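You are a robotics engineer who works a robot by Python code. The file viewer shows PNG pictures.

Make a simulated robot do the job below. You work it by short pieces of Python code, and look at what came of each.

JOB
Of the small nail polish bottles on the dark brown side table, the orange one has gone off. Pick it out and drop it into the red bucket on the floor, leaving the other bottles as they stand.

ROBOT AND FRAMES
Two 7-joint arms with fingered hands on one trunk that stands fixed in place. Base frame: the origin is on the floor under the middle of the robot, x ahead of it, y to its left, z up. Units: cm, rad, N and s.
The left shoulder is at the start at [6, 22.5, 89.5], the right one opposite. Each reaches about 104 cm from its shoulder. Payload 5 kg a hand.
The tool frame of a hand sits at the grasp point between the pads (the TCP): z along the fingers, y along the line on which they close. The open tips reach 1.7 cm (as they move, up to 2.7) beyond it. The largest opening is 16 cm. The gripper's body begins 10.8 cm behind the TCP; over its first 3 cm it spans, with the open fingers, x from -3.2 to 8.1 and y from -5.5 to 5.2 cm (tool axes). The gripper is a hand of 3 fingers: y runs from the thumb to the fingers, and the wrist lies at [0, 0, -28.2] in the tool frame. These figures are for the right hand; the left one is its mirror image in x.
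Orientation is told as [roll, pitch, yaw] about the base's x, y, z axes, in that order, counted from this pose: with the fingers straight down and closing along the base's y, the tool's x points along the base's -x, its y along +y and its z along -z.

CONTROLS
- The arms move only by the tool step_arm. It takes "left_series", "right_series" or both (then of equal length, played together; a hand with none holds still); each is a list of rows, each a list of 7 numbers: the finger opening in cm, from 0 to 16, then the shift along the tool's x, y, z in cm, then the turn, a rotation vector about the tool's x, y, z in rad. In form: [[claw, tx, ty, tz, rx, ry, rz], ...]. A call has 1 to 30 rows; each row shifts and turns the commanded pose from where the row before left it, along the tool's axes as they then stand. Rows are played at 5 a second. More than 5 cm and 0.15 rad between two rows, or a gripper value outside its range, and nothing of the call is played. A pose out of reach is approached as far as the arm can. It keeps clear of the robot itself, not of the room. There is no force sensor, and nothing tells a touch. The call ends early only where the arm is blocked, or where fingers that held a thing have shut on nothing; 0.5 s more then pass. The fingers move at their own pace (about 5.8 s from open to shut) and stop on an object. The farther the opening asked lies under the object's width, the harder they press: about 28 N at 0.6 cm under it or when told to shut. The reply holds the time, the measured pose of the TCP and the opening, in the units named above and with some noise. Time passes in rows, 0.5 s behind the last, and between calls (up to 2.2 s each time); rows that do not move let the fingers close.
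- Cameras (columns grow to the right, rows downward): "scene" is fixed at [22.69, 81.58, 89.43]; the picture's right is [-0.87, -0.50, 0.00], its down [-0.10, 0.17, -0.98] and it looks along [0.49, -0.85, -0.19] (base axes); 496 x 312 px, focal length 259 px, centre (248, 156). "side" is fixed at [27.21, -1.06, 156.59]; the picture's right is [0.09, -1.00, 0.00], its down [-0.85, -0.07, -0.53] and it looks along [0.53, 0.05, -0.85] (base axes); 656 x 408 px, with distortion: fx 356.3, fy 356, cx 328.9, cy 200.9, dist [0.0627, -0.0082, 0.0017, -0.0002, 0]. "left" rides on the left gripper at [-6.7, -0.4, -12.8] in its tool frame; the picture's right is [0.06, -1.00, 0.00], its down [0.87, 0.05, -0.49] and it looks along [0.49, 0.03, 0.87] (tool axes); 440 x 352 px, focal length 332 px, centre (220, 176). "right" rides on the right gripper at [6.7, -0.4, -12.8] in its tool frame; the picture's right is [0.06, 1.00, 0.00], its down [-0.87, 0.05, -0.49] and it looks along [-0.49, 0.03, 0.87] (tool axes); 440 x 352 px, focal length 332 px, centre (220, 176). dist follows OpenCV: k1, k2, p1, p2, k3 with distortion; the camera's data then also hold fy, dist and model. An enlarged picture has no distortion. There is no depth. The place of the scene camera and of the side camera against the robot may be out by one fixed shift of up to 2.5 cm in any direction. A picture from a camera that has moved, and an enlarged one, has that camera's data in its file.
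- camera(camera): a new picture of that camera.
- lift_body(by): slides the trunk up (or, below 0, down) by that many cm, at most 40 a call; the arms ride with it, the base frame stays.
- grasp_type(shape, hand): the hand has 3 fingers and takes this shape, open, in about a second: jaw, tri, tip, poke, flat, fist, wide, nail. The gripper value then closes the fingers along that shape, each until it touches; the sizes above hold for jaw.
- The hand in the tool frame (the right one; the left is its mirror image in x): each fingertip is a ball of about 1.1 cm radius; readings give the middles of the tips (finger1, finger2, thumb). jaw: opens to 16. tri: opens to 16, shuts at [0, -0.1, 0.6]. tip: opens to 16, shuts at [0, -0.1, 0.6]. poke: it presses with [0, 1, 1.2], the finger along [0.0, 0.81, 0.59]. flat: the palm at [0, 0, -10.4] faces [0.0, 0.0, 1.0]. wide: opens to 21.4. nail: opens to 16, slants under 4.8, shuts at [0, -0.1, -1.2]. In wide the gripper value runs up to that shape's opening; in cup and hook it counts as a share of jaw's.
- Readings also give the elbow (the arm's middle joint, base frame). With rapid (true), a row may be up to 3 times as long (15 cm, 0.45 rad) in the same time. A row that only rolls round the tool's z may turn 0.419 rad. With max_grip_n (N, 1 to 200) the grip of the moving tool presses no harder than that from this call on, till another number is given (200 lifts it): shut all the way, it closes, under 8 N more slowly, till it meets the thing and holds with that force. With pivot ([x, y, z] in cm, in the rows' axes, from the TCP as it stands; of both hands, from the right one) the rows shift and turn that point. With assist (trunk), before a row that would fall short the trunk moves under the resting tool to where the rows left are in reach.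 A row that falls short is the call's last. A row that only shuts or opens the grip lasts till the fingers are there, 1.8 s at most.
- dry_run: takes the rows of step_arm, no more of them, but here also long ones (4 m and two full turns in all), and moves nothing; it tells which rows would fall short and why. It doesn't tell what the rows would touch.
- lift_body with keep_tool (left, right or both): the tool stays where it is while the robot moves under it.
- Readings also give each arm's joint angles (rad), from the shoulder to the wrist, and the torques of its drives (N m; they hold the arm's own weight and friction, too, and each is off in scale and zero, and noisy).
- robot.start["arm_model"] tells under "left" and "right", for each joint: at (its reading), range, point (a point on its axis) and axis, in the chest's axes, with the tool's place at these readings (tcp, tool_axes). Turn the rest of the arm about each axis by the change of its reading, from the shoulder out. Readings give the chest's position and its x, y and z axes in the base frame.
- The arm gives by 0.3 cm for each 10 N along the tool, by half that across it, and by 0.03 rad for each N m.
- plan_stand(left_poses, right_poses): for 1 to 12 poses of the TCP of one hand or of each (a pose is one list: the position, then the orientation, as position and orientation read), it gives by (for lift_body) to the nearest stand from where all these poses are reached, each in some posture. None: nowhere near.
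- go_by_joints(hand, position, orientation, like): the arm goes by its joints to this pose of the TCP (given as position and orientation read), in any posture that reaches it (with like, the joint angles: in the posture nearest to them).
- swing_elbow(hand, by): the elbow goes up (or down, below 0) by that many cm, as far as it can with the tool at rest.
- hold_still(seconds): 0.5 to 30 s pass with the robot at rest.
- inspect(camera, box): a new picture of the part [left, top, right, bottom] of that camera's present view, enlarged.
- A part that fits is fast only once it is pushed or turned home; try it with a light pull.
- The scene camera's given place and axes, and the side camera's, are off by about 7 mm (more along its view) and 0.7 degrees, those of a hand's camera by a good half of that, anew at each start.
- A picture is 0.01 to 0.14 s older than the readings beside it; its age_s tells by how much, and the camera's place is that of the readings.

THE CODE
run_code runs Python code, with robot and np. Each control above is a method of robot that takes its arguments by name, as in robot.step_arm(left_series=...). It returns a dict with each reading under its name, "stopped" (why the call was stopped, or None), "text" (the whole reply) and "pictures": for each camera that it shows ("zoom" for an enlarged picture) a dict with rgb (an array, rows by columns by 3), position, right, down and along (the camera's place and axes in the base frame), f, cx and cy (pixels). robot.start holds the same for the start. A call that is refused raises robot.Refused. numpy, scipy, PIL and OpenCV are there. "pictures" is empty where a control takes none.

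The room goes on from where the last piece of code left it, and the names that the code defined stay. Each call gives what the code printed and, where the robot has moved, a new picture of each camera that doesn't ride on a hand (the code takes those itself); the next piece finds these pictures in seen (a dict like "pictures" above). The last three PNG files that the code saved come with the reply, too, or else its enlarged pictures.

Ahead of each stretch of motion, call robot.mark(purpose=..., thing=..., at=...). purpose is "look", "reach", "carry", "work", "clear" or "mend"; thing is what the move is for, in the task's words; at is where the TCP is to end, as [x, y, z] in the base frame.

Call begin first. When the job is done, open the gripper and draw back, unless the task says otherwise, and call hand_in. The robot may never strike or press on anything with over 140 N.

Request:
begin()

```text
The code runs in /workdir/runs/start0.
time: 0.0
left_position: [53.22, 25.95, 105.61]
left_orientation: [0.001, 0.001, 0.0]
left_opening: 15.98
left_shape: jaw
left_fingertips: [[-1.52, 9.12, 0.59], [1.52, 9.18, 0.56], [-0.05, -9.17, 0.54]]
left_joint angles: [-0.333, 0.244, -0.112, 1.302, -1.011, 2.059, 1.08]
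left_joint torques: [-4.56, -14.03, 3.39, -9.22, -0.02, 0.04, -0.04]
left_elbow: [18.55, 31.78, 126.7]
right_position: [61.61, -22.2, 109.77]
right_orientation: [0.0, 0.0, 0.0]
right_opening: 15.98
right_shape: jaw
right_fingertips: [[1.51, 8.94, 0.68], [-1.46, 8.96, 0.7], [0.05, -9.23, 0.48]]
right_joint angles: [-0.351, 0.586, -0.141, 0.691, -1.278, 2.515, -2.429]
right_joint torques: [-10.61, -22.64, 1.05, -8.65, -0.16, 0.29, 0.18]
right_elbow: [30.18, -25.39, 121.51]
trunk travel left (down, up): [-28.3, 30.7]
chest position: [-0.02, 0.02, 89.48]
chest axes: [[1.0, 0.0, -0.0001], [0.0, 1.0, 0.0], [0.0001, 0.0, 1.0]]
at 0 s; pictures: scene, side
```

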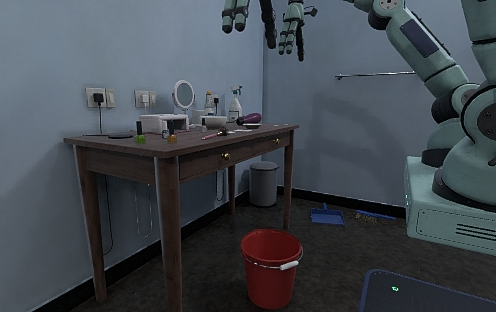

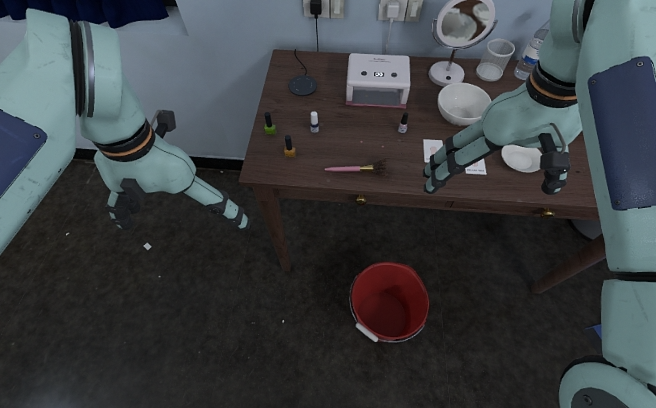

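```python
from PIL import Image
print(robot.start.keys())
print(robot.start['arm_model'])
z1=robot.inspect(camera='side',box=[250,95,340,170])['pictures']['zoom']
z2=robot.inspect(camera='scene',box=[125,105,215,155])['pictures']['zoom']
z3=robot.inspect(camera='side',box=[230,20,610,240])['pictures']['zoom']
for z in (z1,z2,z3):
    print({k:v for k,v in z.items() if k!='rgb'}, z['rgb'].shape)
```

```text
dict_keys(['stopped', 'text', 'time', 'left_position', 'left_orientation', 'left_opening', 'left_shape', 'left_fingertips', 'left_joint angles', 'left_joint torques', 'left_elbow', 'right_position', 'right_orientation', 'right_opening', 'right_shape', 'right_fingertips', 'right_joint angles', 'right_joint torques', 'right_elbow', 'trunk travel left (down, up)', 'chest position', 'chest axes', 'pictures', 'arm_model'])
{'left': {'at': [-0.33336, 0.24365, -0.11188, 1.30149, -1.01002, 2.05984, 1.07966], 'range': [[-2.25147, 2.25147], [-1.46608, 2.05949], [-2.56563, 2.56563], [0.03491, 2.56563], [-2.86234, 2.86234], [-2.86234, 2.86234], [-3.00197, 3.00197]], 'point': [[5.99, 16.62, -16.03], [5.99, 22.48, 0.01], [8.74, 25.6, 11.32], [18.84, 31.78, 37.12], [29.73, 30.77, 41.95], [53.14, 25.95, 44.41], [53.14, 25.95, 37.41]], 'axis': [[-0.0001, 0.3429, 0.9394], [0.3272, 0.8877, -0.324], [-0.228, -0.2586, -0.9387], [0.2228, 0.9246, -0.3088], [-0.9743, 0.2007, -0.1021], [-0.4085, 0.7636, 0.5001], [-0.0001, 0.0, 1.0]], 'slides': [False, False, False, False, False, False, False], 'tcp': [53.14, 25.95, 16.23], 'tool_axes': [[-1.0, -0.0001, -0.0001], [-0.0001, 1.0, 0.0], [0.0001, 0.0, -1.0]]}, 'right': {'at': [-0.35046, 0.58626, -0.1419, 0.69132, -1.27688, 2.51537, -2.42932], 'range': [[-2.25147, 2.25147], [-1.46608, 2.05949], [-2.56563, 2.56563], [0.03491, 2.56563], [-2.86234, 2.86234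], [-2.86234, 2.86234], [-3.00197, 3.00197]], 'point': [[5.99, -16.63, -16.03], [5.99, -22.48, 0.01], [12.25, -23.78, 10.22], [30.06, -25.51, 32.25], [39.35, -25.33, 39.79], [61.57, -22.27, 48.39], [61.58, -22.27, 41.39]], 'axis': [[0.0001, 0.3429, -0.9394], [-0.3433, 0.8823, 0.3221], [0.5196, -0.1072, 0.8477], [-0.2292, 0.9383, 0.2592], [0.9251, 0.1271, 0.358], [0.6563, 0.5655, -0.4995], [0.0005, 0.0007, -1.0]], 'slides': [False, False, False, False, False, False, False], 'tcp': [61.59, -22.25, 20.22], 'tool_axes': [[-1.0, 0.0011, -0.0005], [0.0011, 1.0, 0.0006], [0.0005, 0.0007, -1.0]]}}
{'position': array([ 27.21,  -1.06, 156.59]), 'right': array([ 0.088 , -0.9961,  0.    ]), 'down': array([-0.8459, -0.0747, -0.5281]), 'along': array([ 0.526 ,  0.0464, -0.8492]), 'f': 1963.5, 'cx': 514.2, 'cy': 581.5, 'age_s': 0.014} (412, 656, 3)
{'position': array([22.69, 81.58, 89.43]), 'right': array([-0.866, -0.5  ,  0.   ]), 'down': array([-0.0969,  0.1678, -0.981 ]), 'along': array([ 0.4905, -0.8496, -0.1938]), 'f': 1426.6, 'cx': 677.9, 'cy': 299.3, 'age_s': 0.022} (312, 496, 3)
{'position': array([ 27.21,  -1.06, 156.59]), 'right': array([ 0.088 , -0.9961,  0.    ]), 'down': array([-0.8459, -0.0747, -0.5281]), 'along': array([ 0.526 ,  0.0464, -0.8492]), 'f': 631.6, 'cx': 174.1, 'cy': 329.2, 'age_s': 0.014} (412, 656, 3)
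at 0 s; pictures: 002_zoom.png, 003_zoom.png, 004_zoom.png
```

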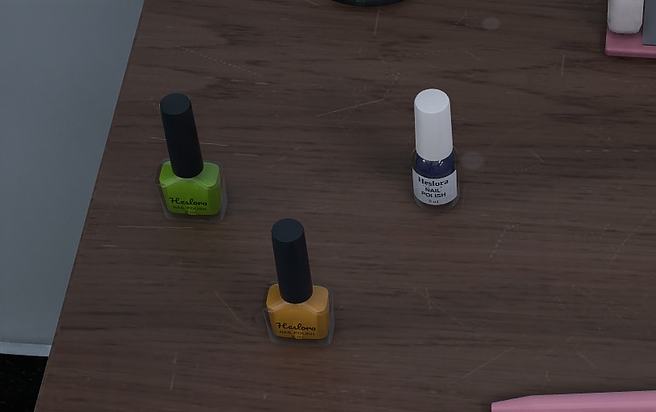

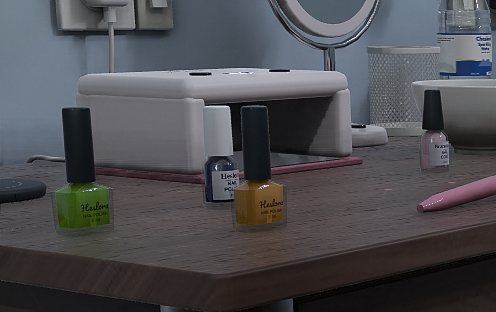

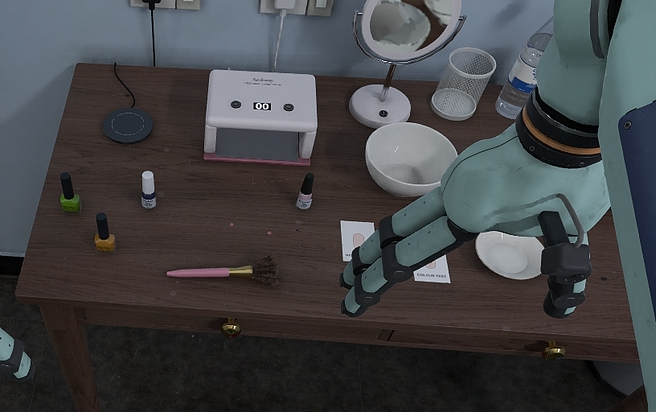

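```python
import cv2
def ray(p,u,v):
    if 'dist' in p and p['dist'] is not None:
        K=np.array([[p['f'],0,p['cx']],[0,p.get('fy',p['f']),p['cy']],[0,0,1]])
        x,y=cv2.undistortPoints(np.array([[[u,v]]],float),K,np.array(p['dist']))[0,0]
    else:
        x=(u-p['cx'])/p['f'];y=(v-p['cy'])/p['f']
    d=np.array(p['along'])+x*np.array(p['right'])+y*np.array(p['down'])
    return np.array(p['position'],float),d/np.linalg.norm(d)
def tri(*rs):
    A=np.zeros((3,3));b=np.zeros(3)
    for o,d in rs:
        M=np.eye(3)-np.outer(d,d);A+=M;b+=M@o
    x=np.linalg.solve(A,b)
    return x.round(2),[round(float(np.linalg.norm(np.cross(x-o,d))),2) for o,d in rs]
def onz(r,z):
    o,d=r;return (o+d*(z-o[2])/d[2]).round(2)
def proj(p,X):
    q=np.array(X,float)-p['position']
    return np.array([p['cx']+p['f']*(q@p['right'])/(q@p['along']),p['cy']+p['f']*(q@p['down'])/(q@p['along'])])
print('orange top',tri(ray(z1,288,229),ray(z2,254,107)))
print('green top',tri(ray(z1,175,103),ray(z2,76,109)))
print('blue top',tri(ray(z1,432,99),ray(z2,217,107)))
print('orange base cap',tri(ray(z1,296,292),ray(z2,257,179)))
print('pink top',tri(ray(z3,310,176),ray(z2,432,91)))
L=robot.camera(camera='left')['pictures']['left'];R=robot.camera(camera='right')['pictures']['right']
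for z in (L,R):
    print({k:v for k,v in z.items() if k!='rgb'}, z['rgb'].shape)
Image.fromarray(L['rgb']).resize((880,704)).save('L.png');Image.fromarray(R['rgb']).resize((880,704)).save('R.png')
```

```text
orange top (array([91.73, 15.84, 83.79]), [0.08, 0.08])
green top (array([99.72, 22.91, 83.8 ]), [0.07, 0.07])
blue top (array([101.74,   9.82,  83.19]), [0.03, 0.03])
orange base cap (array([91.69, 15.9 , 79.17]), [0.14, 0.14])
pink top (array([103.8 , -16.29,  83.09]), [0.11, 0.11])
{'position': array([ 59.93,  25.6 , 118.55]), 'right': array([-0.0615, -0.9981, -0.0015]), 'down': array([-0.8695,  0.0529,  0.4911]), 'along': array([-0.49  ,  0.0316, -0.8712]), 'f': 331.9, 'cx': 220.0, 'cy': 176.0, 'age_s': 0.037} (352, 440, 3)
{'position': array([ 55.03, -22.7 , 122.52]), 'right': array([-0.0614,  0.9981,  0.0019]), 'down': array([0.8691, 0.0526, 0.4918]), 'along': array([ 0.4908,  0.0318, -0.8707]), 'f': 331.9, 'cx': 220.0, 'cy': 176.0, 'age_s': 0.021} (352, 440, 3)
at 0 s; pictures: L.png, R.png
```

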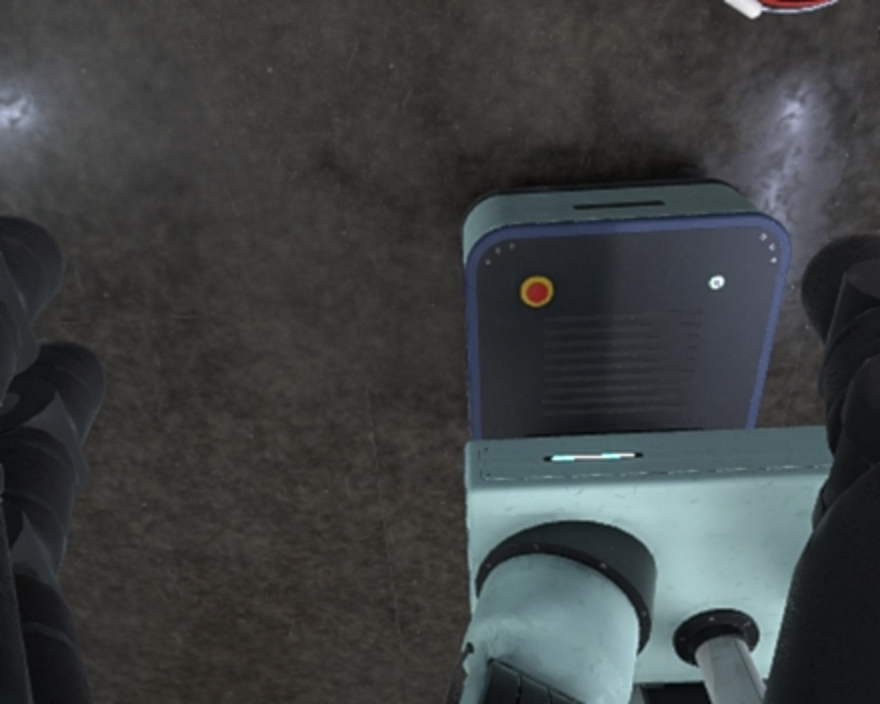

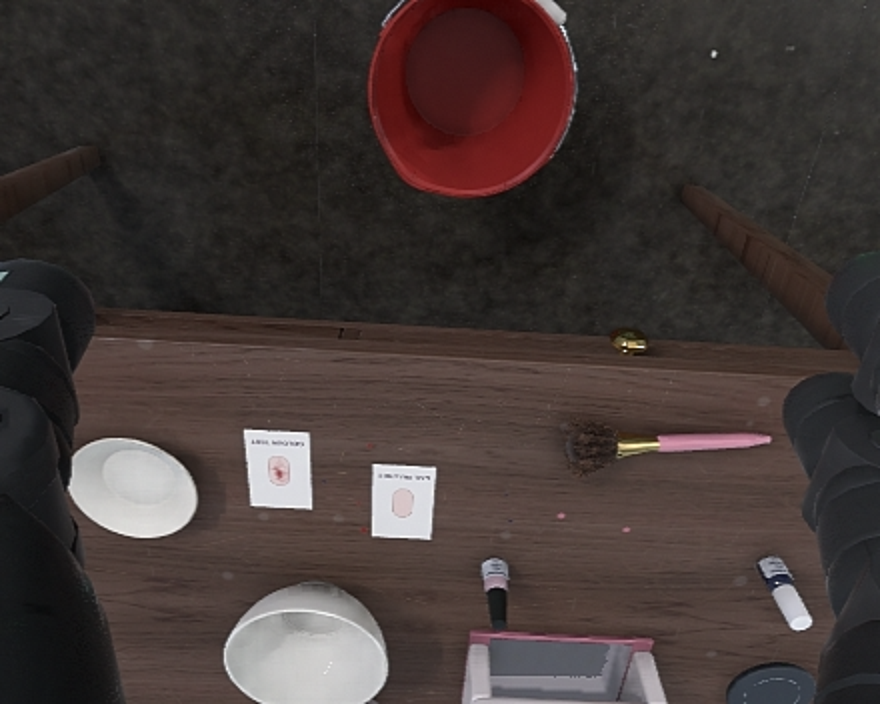

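```python
z4=robot.inspect(camera='right',box=[220,176,440,352])['pictures']['zoom']
z5=robot.inspect(camera='side',box=[330,250,450,355])['pictures']['zoom']
z6=robot.inspect(camera='scene',box=[215,222,330,312])['pictures']['zoom']
for z in (z4,z5,z6):
    print({k:v for k,v in z.items() if k!='rgb'}, z['rgb'].shape)
```

```text
{'position': array([ 55.03, -22.7 , 122.52]), 'right': array([-0.0614,  0.9981,  0.0019]), 'down': array([0.8691, 0.0526, 0.4918]), 'along': array([ 0.4908,  0.0318, -0.8707]), 'f': 663.8, 'cx': 0.0, 'cy': 0.0, 'age_s': 0.021} (352, 440, 3)
{'position': array([ 27.21,  -1.06, 156.59]), 'right': array([ 0.088 , -0.9961,  0.    ]), 'down': array([-0.8459, -0.0747, -0.5281]), 'along': array([ 0.526 ,  0.0464, -0.8492]), 'f': 1416.3, 'cx': 86.9, 'cy': -193.4, 'age_s': 0.014} (412, 656, 3)
{'position': array([22.69, 81.58, 89.43]), 'right': array([-0.866, -0.5  ,  0.   ]), 'down': array([-0.0969,  0.1678, -0.981 ]), 'along': array([ 0.4905, -0.8496, -0.1938]), 'f': 897.3, 'cx': 163.1, 'cy': -228.8, 'age_s': 0.022} (312, 496, 3)
at 0 s; pictures: 007_zoom.png, 008_zoom.png, 009_zoom.png
```

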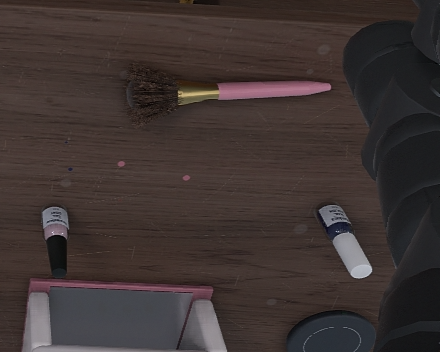

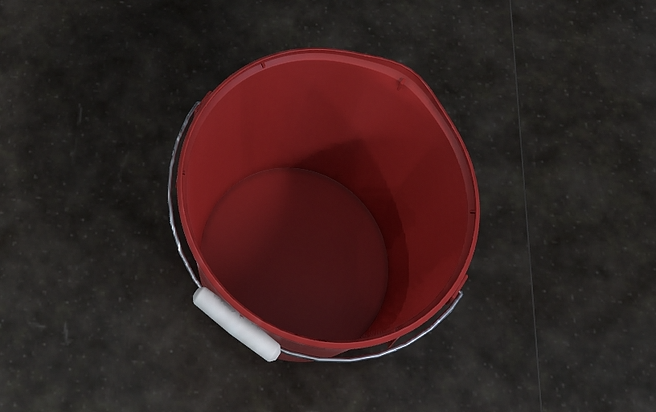

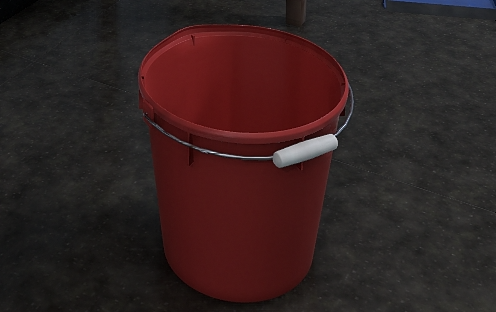

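```python
z7=robot.inspect(camera='scene',box=[180,80,310,160])['pictures']['zoom']
z8=robot.inspect(camera='side',box=[90,140,270,250])['pictures']['zoom']
z9=robot.inspect(camera='scene',box=[210,0,320,70])['pictures']['zoom']
for z in (z7,z8,z9):
    print({k:v for k,v in z.items() if k!='rgb'}, z['rgb'].shape)
R0=np.diag([-1.,1,-1])
for h in ('left','right'):
    for t in robot.start[h+'_fingertips']:
        X=np.array(robot.start[h+'_position'])+R0@np.array(t)
        print(h,X.round(1),proj(z8,X).round(),proj(z9,X).round(),proj(z3,X).round())
```

```text
{'position': array([22.69, 81.58, 89.43]), 'right': array([-0.866, -0.5  ,  0.   ]), 'down': array([-0.0969,  0.1678, -0.981 ]), 'along': array([ 0.4905, -0.8496, -0.1938]), 'f': 987.6, 'cx': 259.4, 'cy': 293.4, 'age_s': 0.022} (312, 496, 3)
{'position': array([ 27.21,  -1.06, 156.59]), 'right': array([ 0.088 , -0.9961,  0.    ]), 'down': array([-0.8459, -0.0747, -0.5281]), 'along': array([ 0.526 ,  0.0464, -0.8492]), 'f': 1336.1, 'cx': 874.6, 'cy': 228.0, 'age_s': 0.014} (412, 656, 3)
{'position': array([22.69, 81.58, 89.43]), 'right': array([-0.866, -0.5  ,  0.   ]), 'down': array([-0.0969,  0.1678, -0.981 ]), 'along': array([ 0.4905, -0.8496, -0.1938]), 'f': 1153.7, 'cx': 172.2, 'cy': 695.3, 'age_s': 0.022} (312, 496, 3)
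left [ 54.7  35.1 105. ] [127. 256.] [ 73. 116.] [-180.  342.]
left [ 51.7  35.1 105. ] [ 98. 315.] [129. 105.] [-193.  370.]
left [ 53.3  16.8 105.1] [520. 316.] [274. 193.] [  6. 371.]
right [ 60.1 -13.3 109.1] [1227.  185.] [354. 224.] [341. 309.]
right [ 63.1 -13.2 109.1] [1223.  129.] [321. 228.] [339. 283.]
right [ 61.6 -31.4 109.3] [1657.  185.] [409. 257.] [544. 309.]
at 0 s; pictures: 010_zoom.png, 011_zoom.png, 012_zoom.png
```

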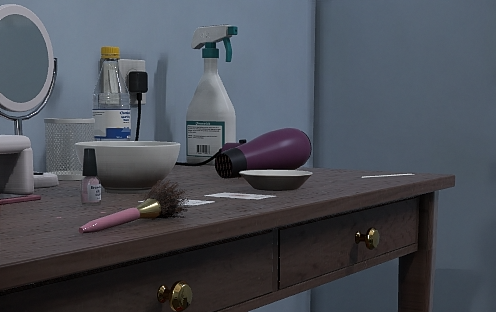

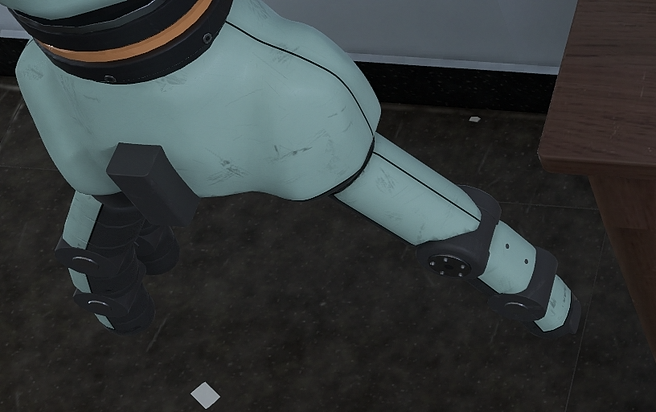

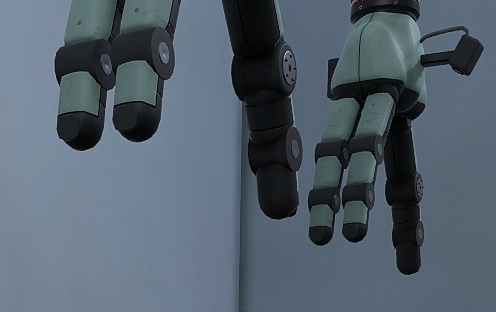

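```python
from scipy.optimize import least_squares
from scipy.spatial.transform import Rotation as Rot
tips={}
for h in ('left','right'):
    for i,t in enumerate(robot.start[h+'_fingertips']):
        tips[h[0]+str(i)]=np.array(robot.start[h+'_position'])+R0@np.array(t)
obs=[('scene',z9,'l0',80,128),('scene',z9,'l1',137,118),('scene',z9,'l2',278,199),('scene',z9,'r0',354,231),('scene',z9,'r1',321,234),('scene',z9,'r2',408,263),
('side',z8,'l0',157,252),('side',z8,'l1',131,311),('side',z8,'l2',558,312),('side',z3,'r0',352,306),('side',z3,'r1',350,280),('side',z3,'r2',557,305),
('side',z1,'orange',288,229),('scene',z2,'orange',254,107),('side',z1,'green',175,103),('scene',z2,'green',76,109),
('side',z1,'blue',432,99),('scene',z2,'blue',217,107),('right',z4,'blue',362,271),
('side',z3,'pink',310,176),('scene',z2,'pink',432,91),('right',z4,'pink',59,273),
('side',z3,'brush',167,273),('scene',z2,'brush',418,208),('right',z4,'brush',331,87),
('side',z3,'s1',232,225),('right',z4,'s1',186,178),('side',z3,'s2',269.5,233),('right',z4,'s2',121.5,164),
('side',z1,'ocap',296,292),('scene',z2,'ocap',257,179),
('side',z5,'grip',237,324),('scene',z6,'grip',305,151),
('side',z3,'knob',231,329),('scene',z7,'knob',181,296),('right',R,'knob',629/2,342/2),
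]
def bundle(obs,known):
    cams=sorted({o[0] for o in obs}); pts=sorted({o[2] for o in obs if o[2] not in known})
    x0=np.concatenate([np.zeros(3+6*len(cams))]+[tri(*[ray(o[1],o[3],o[4]) for o in obs if o[2]==p])[0] for p in pts])
    def corr(x,c,p):
        i=3+6*cams.index(c);Rr=Rot.from_rotvec(x[i+3:i+6]).as_matrix()
        B=np.array([p['right'],p['down'],p['along']]).T
        B2=B@Rr
        q=dict(p);q['position']=np.array(p['position'])+B@x[i:i+3]+(x[:3] if c in('scene','side') else 0)
        q['right'],q['down'],q['along']=B2.T
        return q
    def res(x):
        r=list(x[:3]/1.3)
        for k,c in enumerate(cams):
            s=1 if c in('scene','side') else .55
            r+=list(x[3+6*k:6+6*k]/(s*np.array([.4,.4,.7])))+list(x[6+6*k:9+6*k]/(s*0.008))
        for c,p,n,u,v in obs:
            X=known[n] if n in known else x[3+6*len(cams)+3*pts.index(n):][:3]
            q=corr(x,c,p);d=(X-q['position'])@q['along']
            r+=list((proj(q,X)-[u,v])/p['f']*d/(0.25 if n in known else 0.12))
        return np.array(r)
    s=least_squares(res,x0)
    C=np.linalg.inv(s.jac.T@s.jac);sd=np.sqrt(np.diag(C))
    P={}
    for k,p in enumerate(pts):
        i=3+6*len(cams)+3*k;P[p]=s.x[i:i+3];print(p,s.x[i:i+3].round(2),sd[i:i+3].round(2))
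    print('shift',s.x[:3].round(2),'cost',s.cost)
    for k,c in enumerate(cams):print(c,s.x[3+6*k:9+6*k].round(3))
    return P,(lambda c,p:corr(s.x,c,p))
P,cor=bundle(obs,tips)
zt=(P['s1'][2]+P['s2'][2])/2
print('table',zt)
c1=cor('side',z1);c3=cor('side',z3);c5=cor('side',z5);c6=cor('scene',z6);c2=cor('scene',z2)
print('corner',onz(ray(c3,15,297),zt),onz(ray(c3,640,341),zt),onz(ray(c3,77,64),zt))
print('bottle base front',onz(ray(c1,272,343),zt),onz(ray(c1,331,346),zt))
# bucket rim
rim5=[(178,180),(200,262),(260,325),(340,343),(420,322),(465,275),(480,200),(455,125),(320,48),(250,64),(200,108)]
rim6=[(139,75),(160,115),(240,138),(320,122),(349,85),(320,48),(250,26)]
def rr(x):
    return [np.linalg.norm((lambda o,d:o+d*(x[2]-o[2])/d[2])(*ray(c,u,v))[:2]-x[:2])-x[3] for c,l in((c5,rim5),(c6,rim6)) for u,v in l]
s=least_squares(rr,[62,-19,30,14]);print('bucket',s.x,s.fun.round(1))
```

```text
blue [101.44  11.13  83.51] [0.29 0.19 0.25]
brush [86.97  6.84 76.76] [0.24 0.18 0.24]
green [99.46 24.22 84.13] [0.3  0.21 0.26]
grip [ 56.38 -10.53  23.32] [0.38 0.35 0.5 ]
knob [82.55 -4.14 68.63] [0.25 0.19 0.26]
ocap [91.41 17.23 79.48] [0.27 0.19 0.25]
orange [91.43 17.15 84.1 ] [0.26 0.19 0.24]
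pink [103.45 -14.96  83.43] [0.32 0.22 0.26]
s1 [98.32 -3.12 76.34] [0.46 0.22 0.47]
s2 [97.   -9.37 76.38] [0.5  0.21 0.53]
shift [-0.53  1.09 -0.1 ] cost 8.885481765256912
right [-0.219 -0.23   0.092  0.005 -0.005 -0.002]
scene [-0.184 -0.069 -0.212  0.002 -0.     0.001]
side [ 0.02   0.205 -0.063  0.007 -0.003  0.001]
table 76.35976404670154
corner [80.6  29.82 76.36] [ 80.74 -64.08  76.36] [138.97  30.13  76.36]
bottle base front [90.44 18.63 76.36] [90.51 15.53 76.36]
bucket [ 68.64774483 -18.41124966  25.92154861  14.0463957 ] [-0.1 -0.1  0.1 -0.3 -0.2 -0.  -0.1 -0.  -0.1 -0.1 -0.1 -0.2  0.4  0.2
 -0.1  0.2 -0.   0.4]
at 0 s; pictures: none, as the robot has not moved
```

```python
from scipy.spatial.transform import Slerp
from scipy.interpolate import CubicSpline, PchipInterpolator
def RM(o): return Rot.from_euler('xyz',o).as_matrix()@R0
def rows_from(p0,Rm0,poses):
    rows=[];p=np.array(p0,float);Rm=Rm0
    for g,q,Q in poses:
        rows.append([float(g)]+list(map(float,Rm.T@(q-p)))+list(map(float,Rot.from_matrix(Rm.T@Q).as_rotvec())))
        p=np.array(q,float);Rm=Q
    return rows
def ease(n,a=0.25):
    t=(np.arange(n)+.5)/n;v=np.minimum(1,np.minimum(t,1-t)/a);v=np.sin(v*np.pi/2);return np.cumsum(v)/v.sum()
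def bez(ctrl,t):
    c=np.array(ctrl,float)
    while len(c)>1:c=c[:-1]*(1-t)+c[1:]*t
    return c[0]
def path(ctrl,Ra,Rb,ga,gb,n):
    T=np.linspace(0,1,400);X=np.array([bez(ctrl,t) for t in T]);S=np.r_[0,np.cumsum(np.linalg.norm(np.diff(X,axis=0),axis=1))];S/=S[-1]
    sl=Slerp([0,1],Rot.from_matrix([Ra,Rb]))
    return [(ga+(gb-ga)*(i+1)/n,bez(ctrl,np.interp(s,S,T)),sl(min(s,1)).as_matrix()) for i,s in enumerate(ease(n))]
p0=np.array(robot.start['left_position']);Ra=RM(robot.start['left_orientation'])
for th in (30,35,40):
    og=[0,-np.radians(th),0];Rg=RM(og)
    pg=np.array([91.42,17.2,82.5])-0.55*Rg[:,2];pp=pg-9*Rg[:,2]
    A=path([p0,[72,20,103],pp],Ra,Rg,16,6,14)+path([pp,pg],Rg,Rg,6,5,5)
    print(th,pg,pp,robot.dry_run(left_series=rows_from(p0,Ra,A))['text'])
    od=[0,-np.radians(25),-np.radians(33)];pd=np.array([68,-18,26])
    print(robot.plan_stand(left_poses=[list(pg)+og,list(map(float,pd))+od])['text'])
    B=path([pg,pg+[-2,0,14],[55,10,90],[62,-15,60],pd],Rg,RM(od),0,0,11)
    print(robot.dry_run(left_series=rows_from(p0,Ra,A+B))['text'])
```

```text
30 [91.145      17.2        82.97631397] [86.645      17.2        90.77054261] every row is in reach
left fingertips at the last pose, as now bent (base frame): [[92.7, 26.3, 83.4], [90.1, 26.3, 81.8], [91.4, 8.0, 82.7]]
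by: None
every row is in reach
left fingertips at the last pose, as now bent (base frame): [[74.4, -11.2, 26.2], [72.1, -9.8, 24.9], [63.2, -25.8, 25.6]]
35 [91.10453296 17.2        82.95053362] [85.94234503 17.2        90.32290202] every row is in reach
left fingertips at the last pose, as now bent (base frame): [[92.7, 26.3, 83.4], [90.2, 26.3, 81.7], [91.4, 8.0, 82.7]]
by: None
every row is in reach
left fingertips at the last pose, as now bent (base frame): [[74.4, -11.2, 26.2], [72.1, -9.8, 24.9], [63.2, -25.8, 25.6]]
40 [91.06646681 17.2        82.92132444] [85.28137833 17.2        89.81572443] every row is in reach
left fingertips at the last pose, as now bent (base frame): [[92.6, 26.3, 83.6], [90.3, 26.3, 81.6], [91.4, 8.0, 82.7]]
by: -10.0
every row is in reach
left fingertips at the last pose, as now bent (base frame): [[74.4, -11.3, 26.2], [72.1, -9.8, 24.9], [63.3, -25.8, 25.6]]
at 0 s; pictures: scene, side
```

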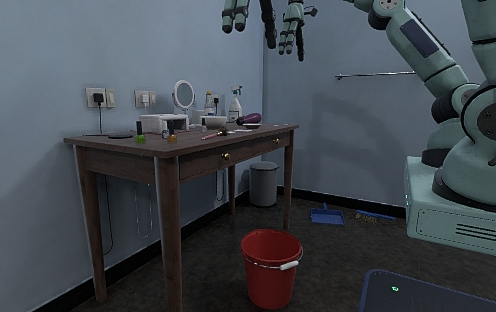

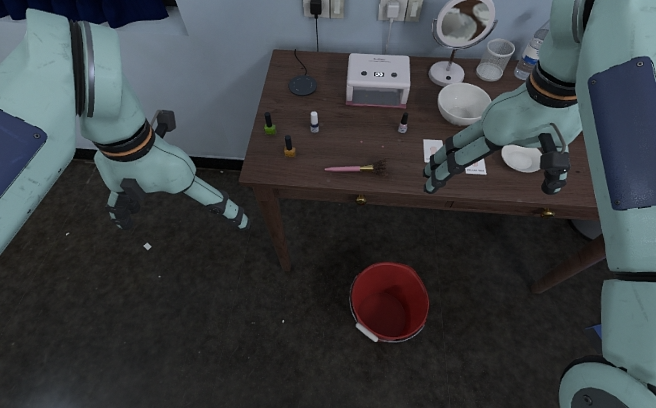

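```python
og=[0,-np.radians(35),0];Rg=RM(og)
pg=np.array([91.42,17.2,82.5])-0.55*Rg[:,2];pp=pg-8*Rg[:,2]
A=path([p0,[75,19,103],pp],Ra,Rg,16,6,17)
robot.mark(purpose='reach',thing='orange nail polish bottle',at=[round(float(v),1) for v in pg])
r=robot.step_arm(left_series=rows_from(p0,Ra,A));print(r['text'])
L1=robot.camera(camera='left')['pictures']['left']
za=robot.inspect(camera='side',box=[230,95,340,185])['pictures']['zoom']
zb=robot.inspect(camera='scene',box=[135,90,235,152])['pictures']['zoom']
Image.fromarray(L1['rgb']).resize((880,704),Image.LANCZOS).save('L.png');Image.fromarray(za['rgb']).save('a.png');Image.fromarray(zb['rgb']).save('b.png')
for n in ('orange','ocap','green','blue','brush'):print(n,2*proj(L1,P[n]))
Rn=RM(r['left_orientation'])
for t in r['left_fingertips']:
    X=np.array(r['left_position'])+Rn@np.array(t);print(X.round(2),proj(cor('side',za),X).round(),proj(cor('scene',zb),X).round(),2*proj(L1,X).round())
```

```text
time: 3.9
left_position: [86.41, 17.15, 89.73]
left_orientation: [-0.001, -0.606, 0.007]
left_opening: 5.53
left_shape: jaw
left_fingertips: [[-1.59, 3.83, 0.62], [1.53, 3.83, 0.61], [-0.03, -3.75, 0.4]]
left_joint angles: [-0.234, 0.766, -0.066, 1.089, -0.756, 0.915, 1.696]
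left_joint torques: [-8.68, -27.09, 3.02, -10.58, -0.32, -0.9, -0.03]
left_elbow: [35.86, 25.38, 116.56]
right_position: [61.63, -22.2, 109.75]
right_orientation: [0.0, 0.0, 0.0]
right_opening: 15.98
right_shape: jaw
right_fingertips: [[1.51, 8.94, 0.68], [-1.46, 8.96, 0.7], [0.05, -9.23, 0.48]]
right_joint angles: [-0.351, 0.586, -0.141, 0.691, -1.276, 2.515, -2.429]
right_joint torques: [-10.81, -22.43, 0.93, -8.97, -0.23, 0.42, 0.14]
right_elbow: [30.18, -25.39, 121.51]
left joints allow a turn about the tool's z of: [4.887, -2.269]
trunk travel left (down, up): [-28.3, 30.7]
chest position: [-0.01, 0.02, 89.48]
chest axes: [[1.0, 0.0, -0.0002], [0.0, 1.0, 0.0], [0.0002, 0.0, 1.0]]
orange [436.03161828 193.38239136]
ocap [438.73244004 234.36731463]
green [204.65392257 -37.02215828]
blue [ 605.16900024 -107.67690014]
brush [700.74674378 344.66425585]
[88.05 20.99 90.12] [251. 157.] [167.  69.] [254. 264.]
[85.48 20.97 88.35] [247. 214.] [197.  97.] [280. 388.]
[86.69 13.4  89.42] [385. 193.] [263.  80.] [608. 314.]
at 4 s; pictures: scene, side, L.png, a.png, b.png
```

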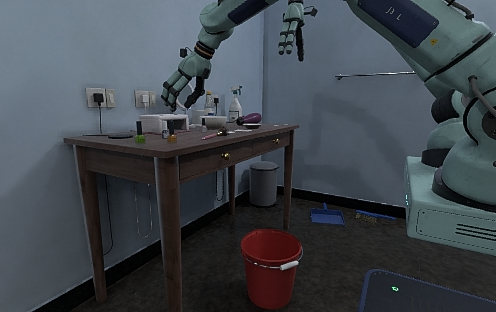

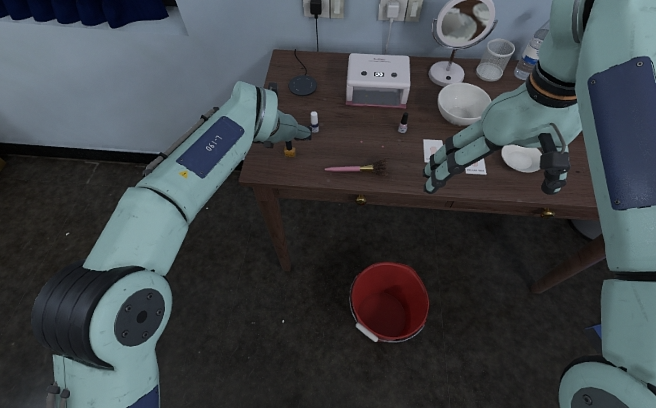

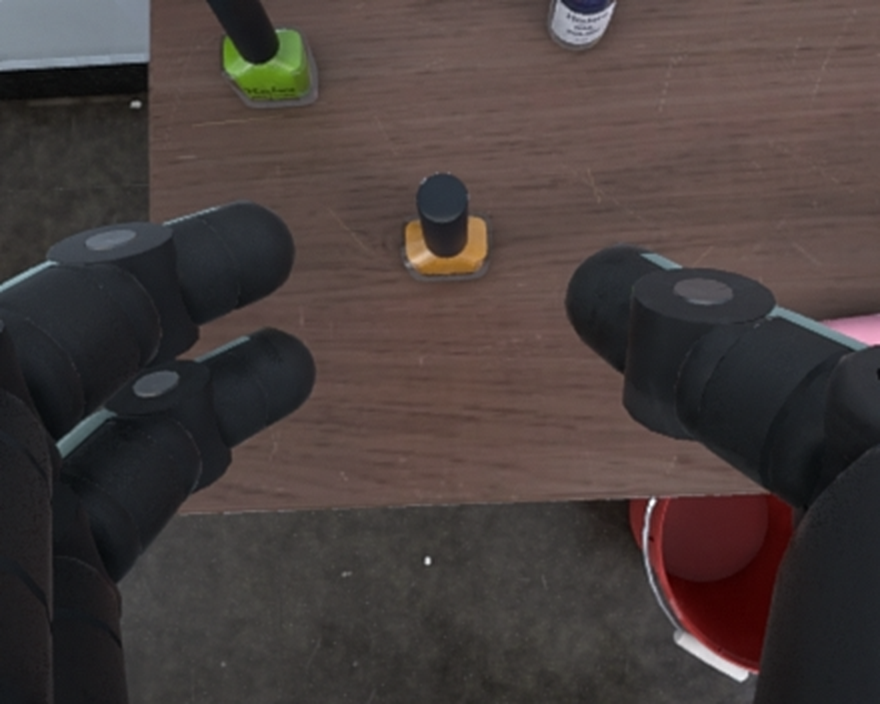

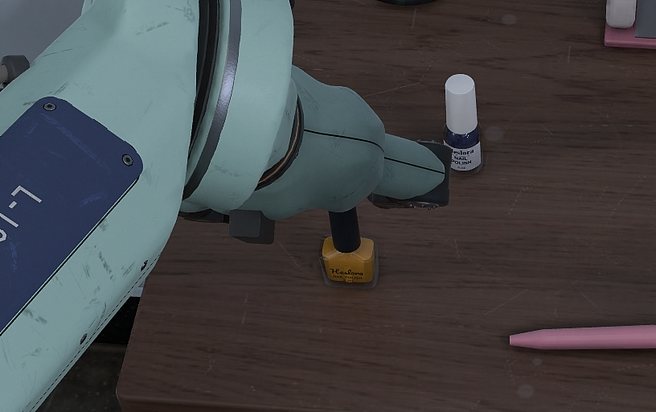

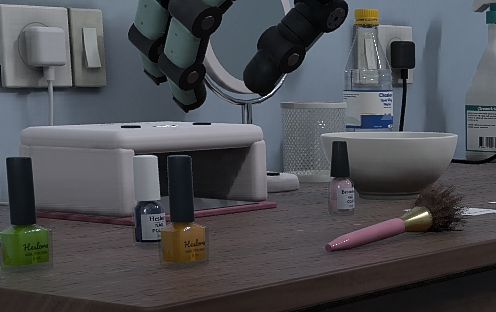

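```python
q=robot.inspect(camera='left',box=[90,60,350,230]);zl=q['pictures']['zoom'];print(q['text'])
zc=robot.inspect(camera='scene',box=[140,92,222,146])['pictures']['zoom']
def show(p,pts,fn,k=2):
    im=np.array(Image.fromarray(p['rgb']).resize((p['rgb'].shape[1]*k,p['rgb'].shape[0]*k),Image.LANCZOS))
    im=(255*(im/255.)**0.6).astype(np.uint8)
    for X,rad in pts:
        u=proj(p,X)*k;d=np.linalg.norm(X-p['position'])
        cv2.circle(im,(int(round(u[0])),int(round(u[1]))),int(rad*p['f']*k/((X-p['position'])@p['along'])),(255,255,0),1)
    Image.fromarray(im).save(fn)
rr_=q if 'left_fingertips' in q else r
Rn=RM(rr_['left_orientation']);T=[np.array(rr_['left_position'])+Rn@np.array(t) for t in rr_['left_fingertips']]
pts=[(t,1.1) for t in T]+[(P['orange'],.8)]
show(zl,pts,'L.png');show(cor('scene',zc),pts,'b.png')
```

```text
1.69 times; it has an f, cx and cy of its own
at 4 s; pictures: L.png, b.png
```

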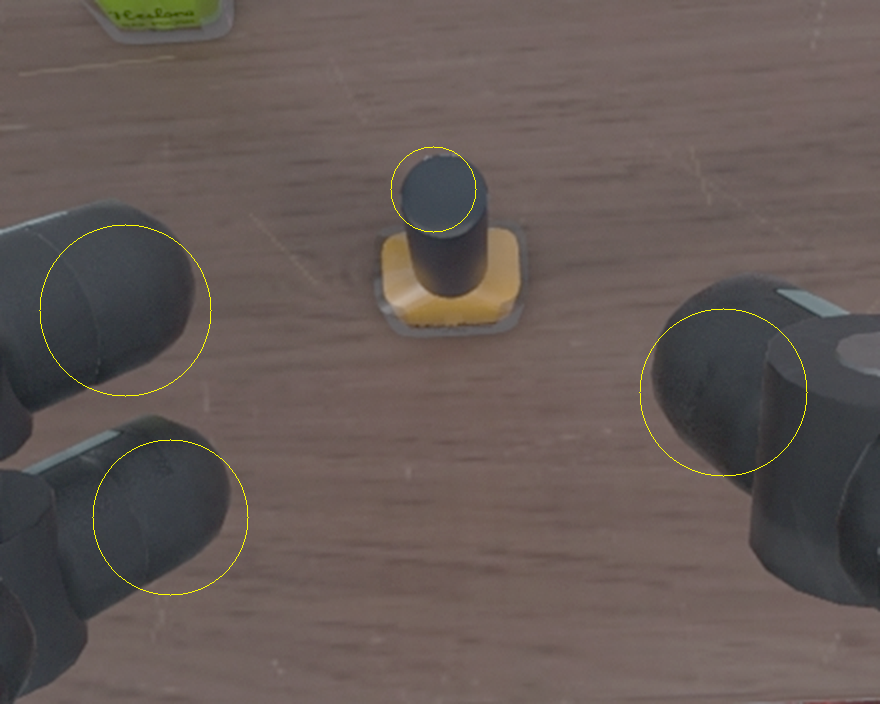

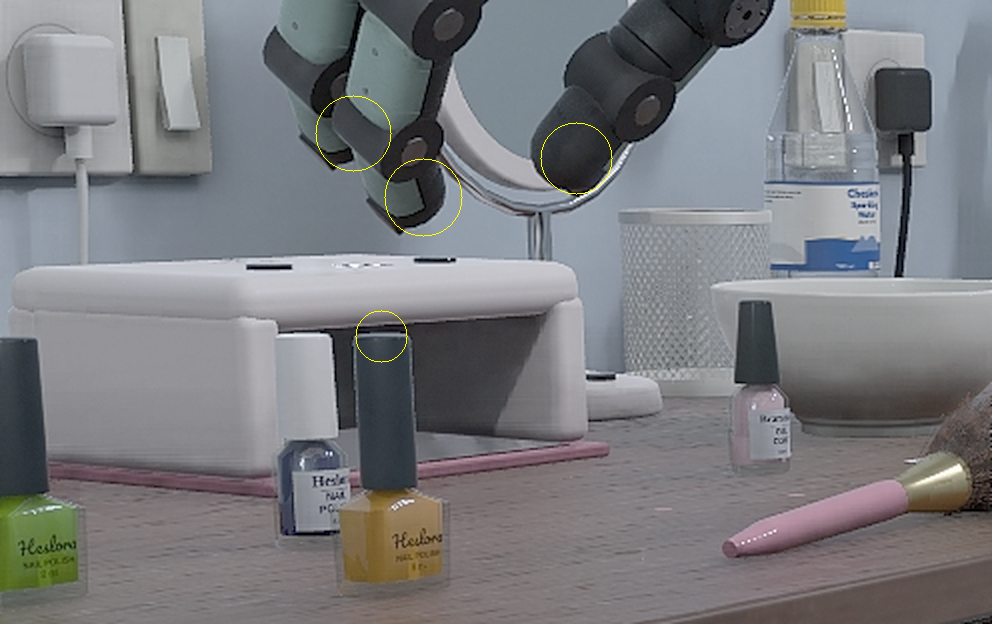

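```python
tips2=dict(tips)
for i,t in enumerate(r['left_fingertips']):
    t=np.array(t)+[0,0.22*np.sign(t[1]),0]
    tips2['m%d'%i]=np.array(r['left_position'])+Rn@t
obs2=obs+[('left',zl,'m0',109/2,287/2),('left',zl,'m1',153/2,494/2),('left',zl,'m2',735/2,366/2),
('scene',zc,'m0',335/2,130/2),('scene',zc,'m1',406/2,193/2),('scene',zc,'m2',567/2,156/2),
('left',zl,'orange',444/2,196/2),('left',zl,'ocap',450/2,258/2),('scene',zc,'orange',383/2,334/2),('left',L1,'grip',712/2,654/2)]
P2,cor2=bundle(obs2,tips2)
c5=cor2('side',z5);c6=cor2('scene',z6)
s=least_squares(rr,[62,-19,30,14]);print('bucket',s.x)
cl=cor2('left',L1)
print('edge',onz(ray(cl,100,256.5),76.3),onz(ray(cl,350,247.5),76.3))
```

```text
blue [101.12  10.99  83.43] [0.2  0.15 0.18]
brush [86.67  6.72 76.77] [0.16 0.14 0.17]
green [99.17 24.03 84.05] [0.21 0.15 0.18]
grip [ 55.84 -10.53  23.84] [0.23 0.27 0.36]
knob [82.21 -4.23 68.72] [0.16 0.16 0.19]
ocap [91.17 17.04 79.45] [0.15 0.12 0.18]
orange [91.11 17.   84.09] [0.14 0.12 0.15]
pink [103.09 -15.02  83.37] [0.22 0.18 0.19]
s1 [97.95 -3.21 76.34] [0.41 0.18 0.44]
s2 [96.62 -9.45 76.4 ] [0.45 0.17 0.5 ]
shift [-0.37  1.01  0.09] cost 12.467233825486995
left [-0.006  0.218  0.143  0.002 -0.001 -0.002]
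right [-0.217 -0.324  0.137  0.008 -0.005 -0.002]
scene [-0.099 -0.124  0.026  0.001  0.002 -0.003]
side [-0.086  0.169  0.078  0.002 -0.002  0.003]
bucket [ 68.08251723 -18.4240686   26.33539263  13.9803106 ]
edge [80.92 27.73 76.3 ] [80.79  7.31 76.3 ]
at 4 s; pictures: none, as the robot has not moved
```

```python
pg=np.array([91.08,17.0,82.3])-0.52*Rg[:,2]
pc=pp.copy()  # commanded pose
A=path([pc,pg],Rg,Rg,6,3.6,6)
robot.mark(purpose='reach',thing='orange nail polish bottle',at=[round(float(v),1) for v in pg])
r=robot.step_arm(left_series=rows_from(pc,Rg,A));print(r['text'][:400]);pc=pg.copy()
zl=robot.inspect(camera='left',box=[110,70,330,246])['pictures']['zoom']
zc=robot.inspect(camera='scene',box=[135,95,217,149])['pictures']['zoom']
Rn=RM(r['left_orientation']);T=[np.array(r['left_position'])+Rn@np.array(t) for t in r['left_fingertips']];print(np.round(T,2))
show(cor2('left',zl),[],'L.png');show(cor2('scene',zc),[],'b.png')
```

```text
time: 5.5
left_position: [90.72, 16.92, 82.75]
left_orientation: [-0.001, -0.606, 0.007]
left_opening: 3.53
left_shape: jaw
left_fingertips: [[-1.42, 2.7, 0.61], [1.5, 2.7, 0.64], [0.02, -2.78, 0.43]]
left_joint angles: [-0.166, 0.937, -0.026, 0.944, -0.768, 0.871, 1.698]
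left_joint torques: [-9.79, -30.33, 2.81, -10.46, -0.34, -0.9, -0.02]
left_elbow: [40.15, 24.12, 110.96]
right_position: [61.63
[[92.22 19.63 83.06]
 [89.83 19.61 81.37]
 [90.97 14.14 82.39]]
at 6 s; pictures: scene, side, L.png, b.png
```

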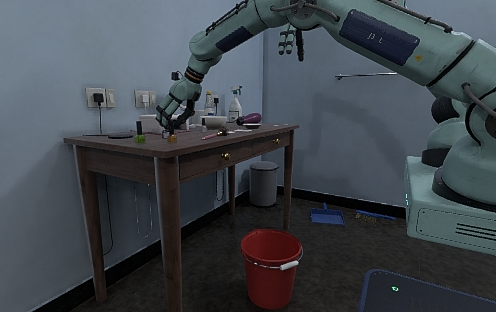

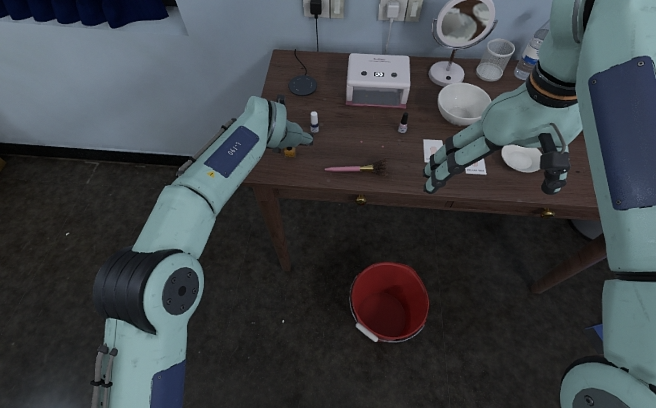

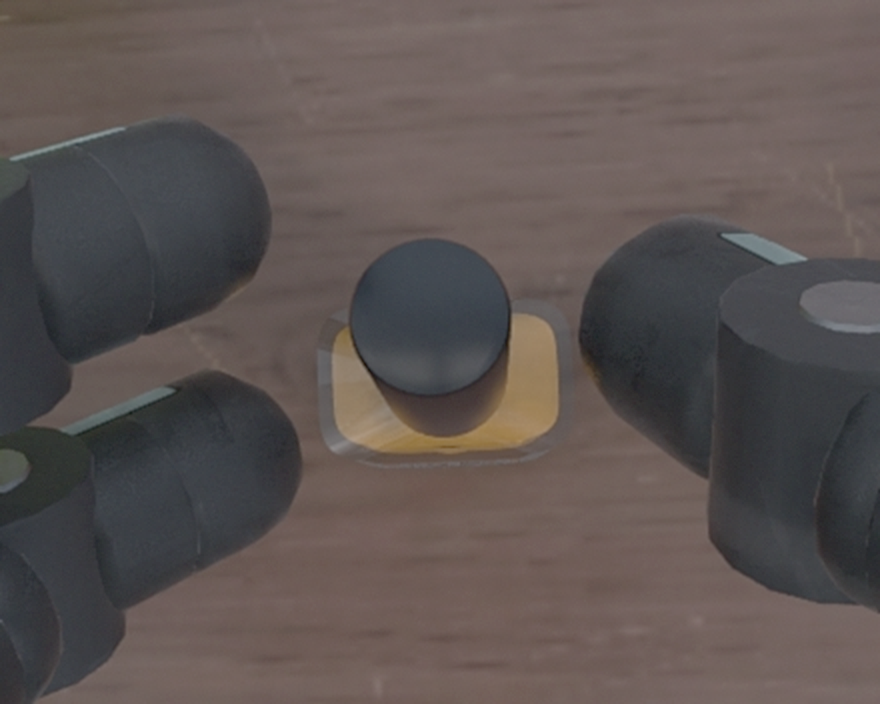

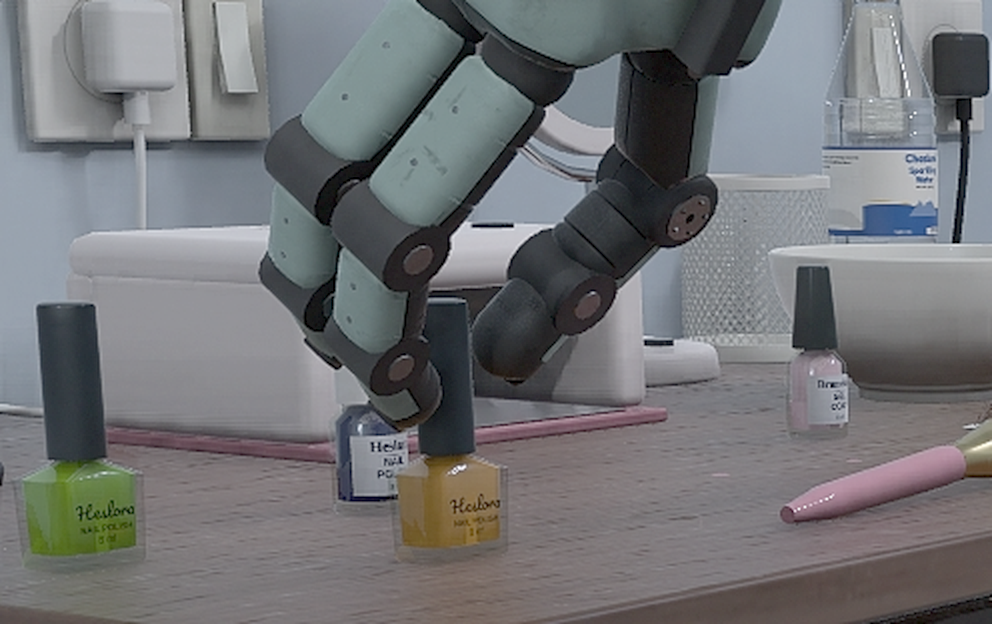

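```python
r=robot.step_arm(left_series=[[0,0,0,0,0,0,0]],max_grip_n=8);print(r['text'][:400],r['stopped'])
def look():
    zl=robot.inspect(camera='left',box=[110,70,330,246])['pictures']['zoom']
    zc=robot.inspect(camera='scene',box=[135,95,217,149])['pictures']['zoom']
    show(cor2('left',zl),[],'L.png');show(cor2('scene',zc),[],'b.png')
look()
```

```text
time: 7.5
left_position: [90.7, 16.94, 82.8]
left_orientation: [-0.001, -0.606, 0.007]
left_opening: 1.0
left_shape: jaw
left_fingertips: [[-1.45, 1.42, 0.57], [1.55, 1.47, 0.57], [-0.03, -1.51, 0.45]]
left_joint angles: [-0.168, 0.937, -0.026, 0.946, -0.768, 0.869, 1.698]
left_joint torques: [-9.37, -29.21, 2.93, -10.75, -0.26, -0.82, -0.07]
left_elbow: [40.02, 24.29, 110.9]
right_position: [61.6 None
at 8 s; pictures: scene, side, L.png, b.png
```

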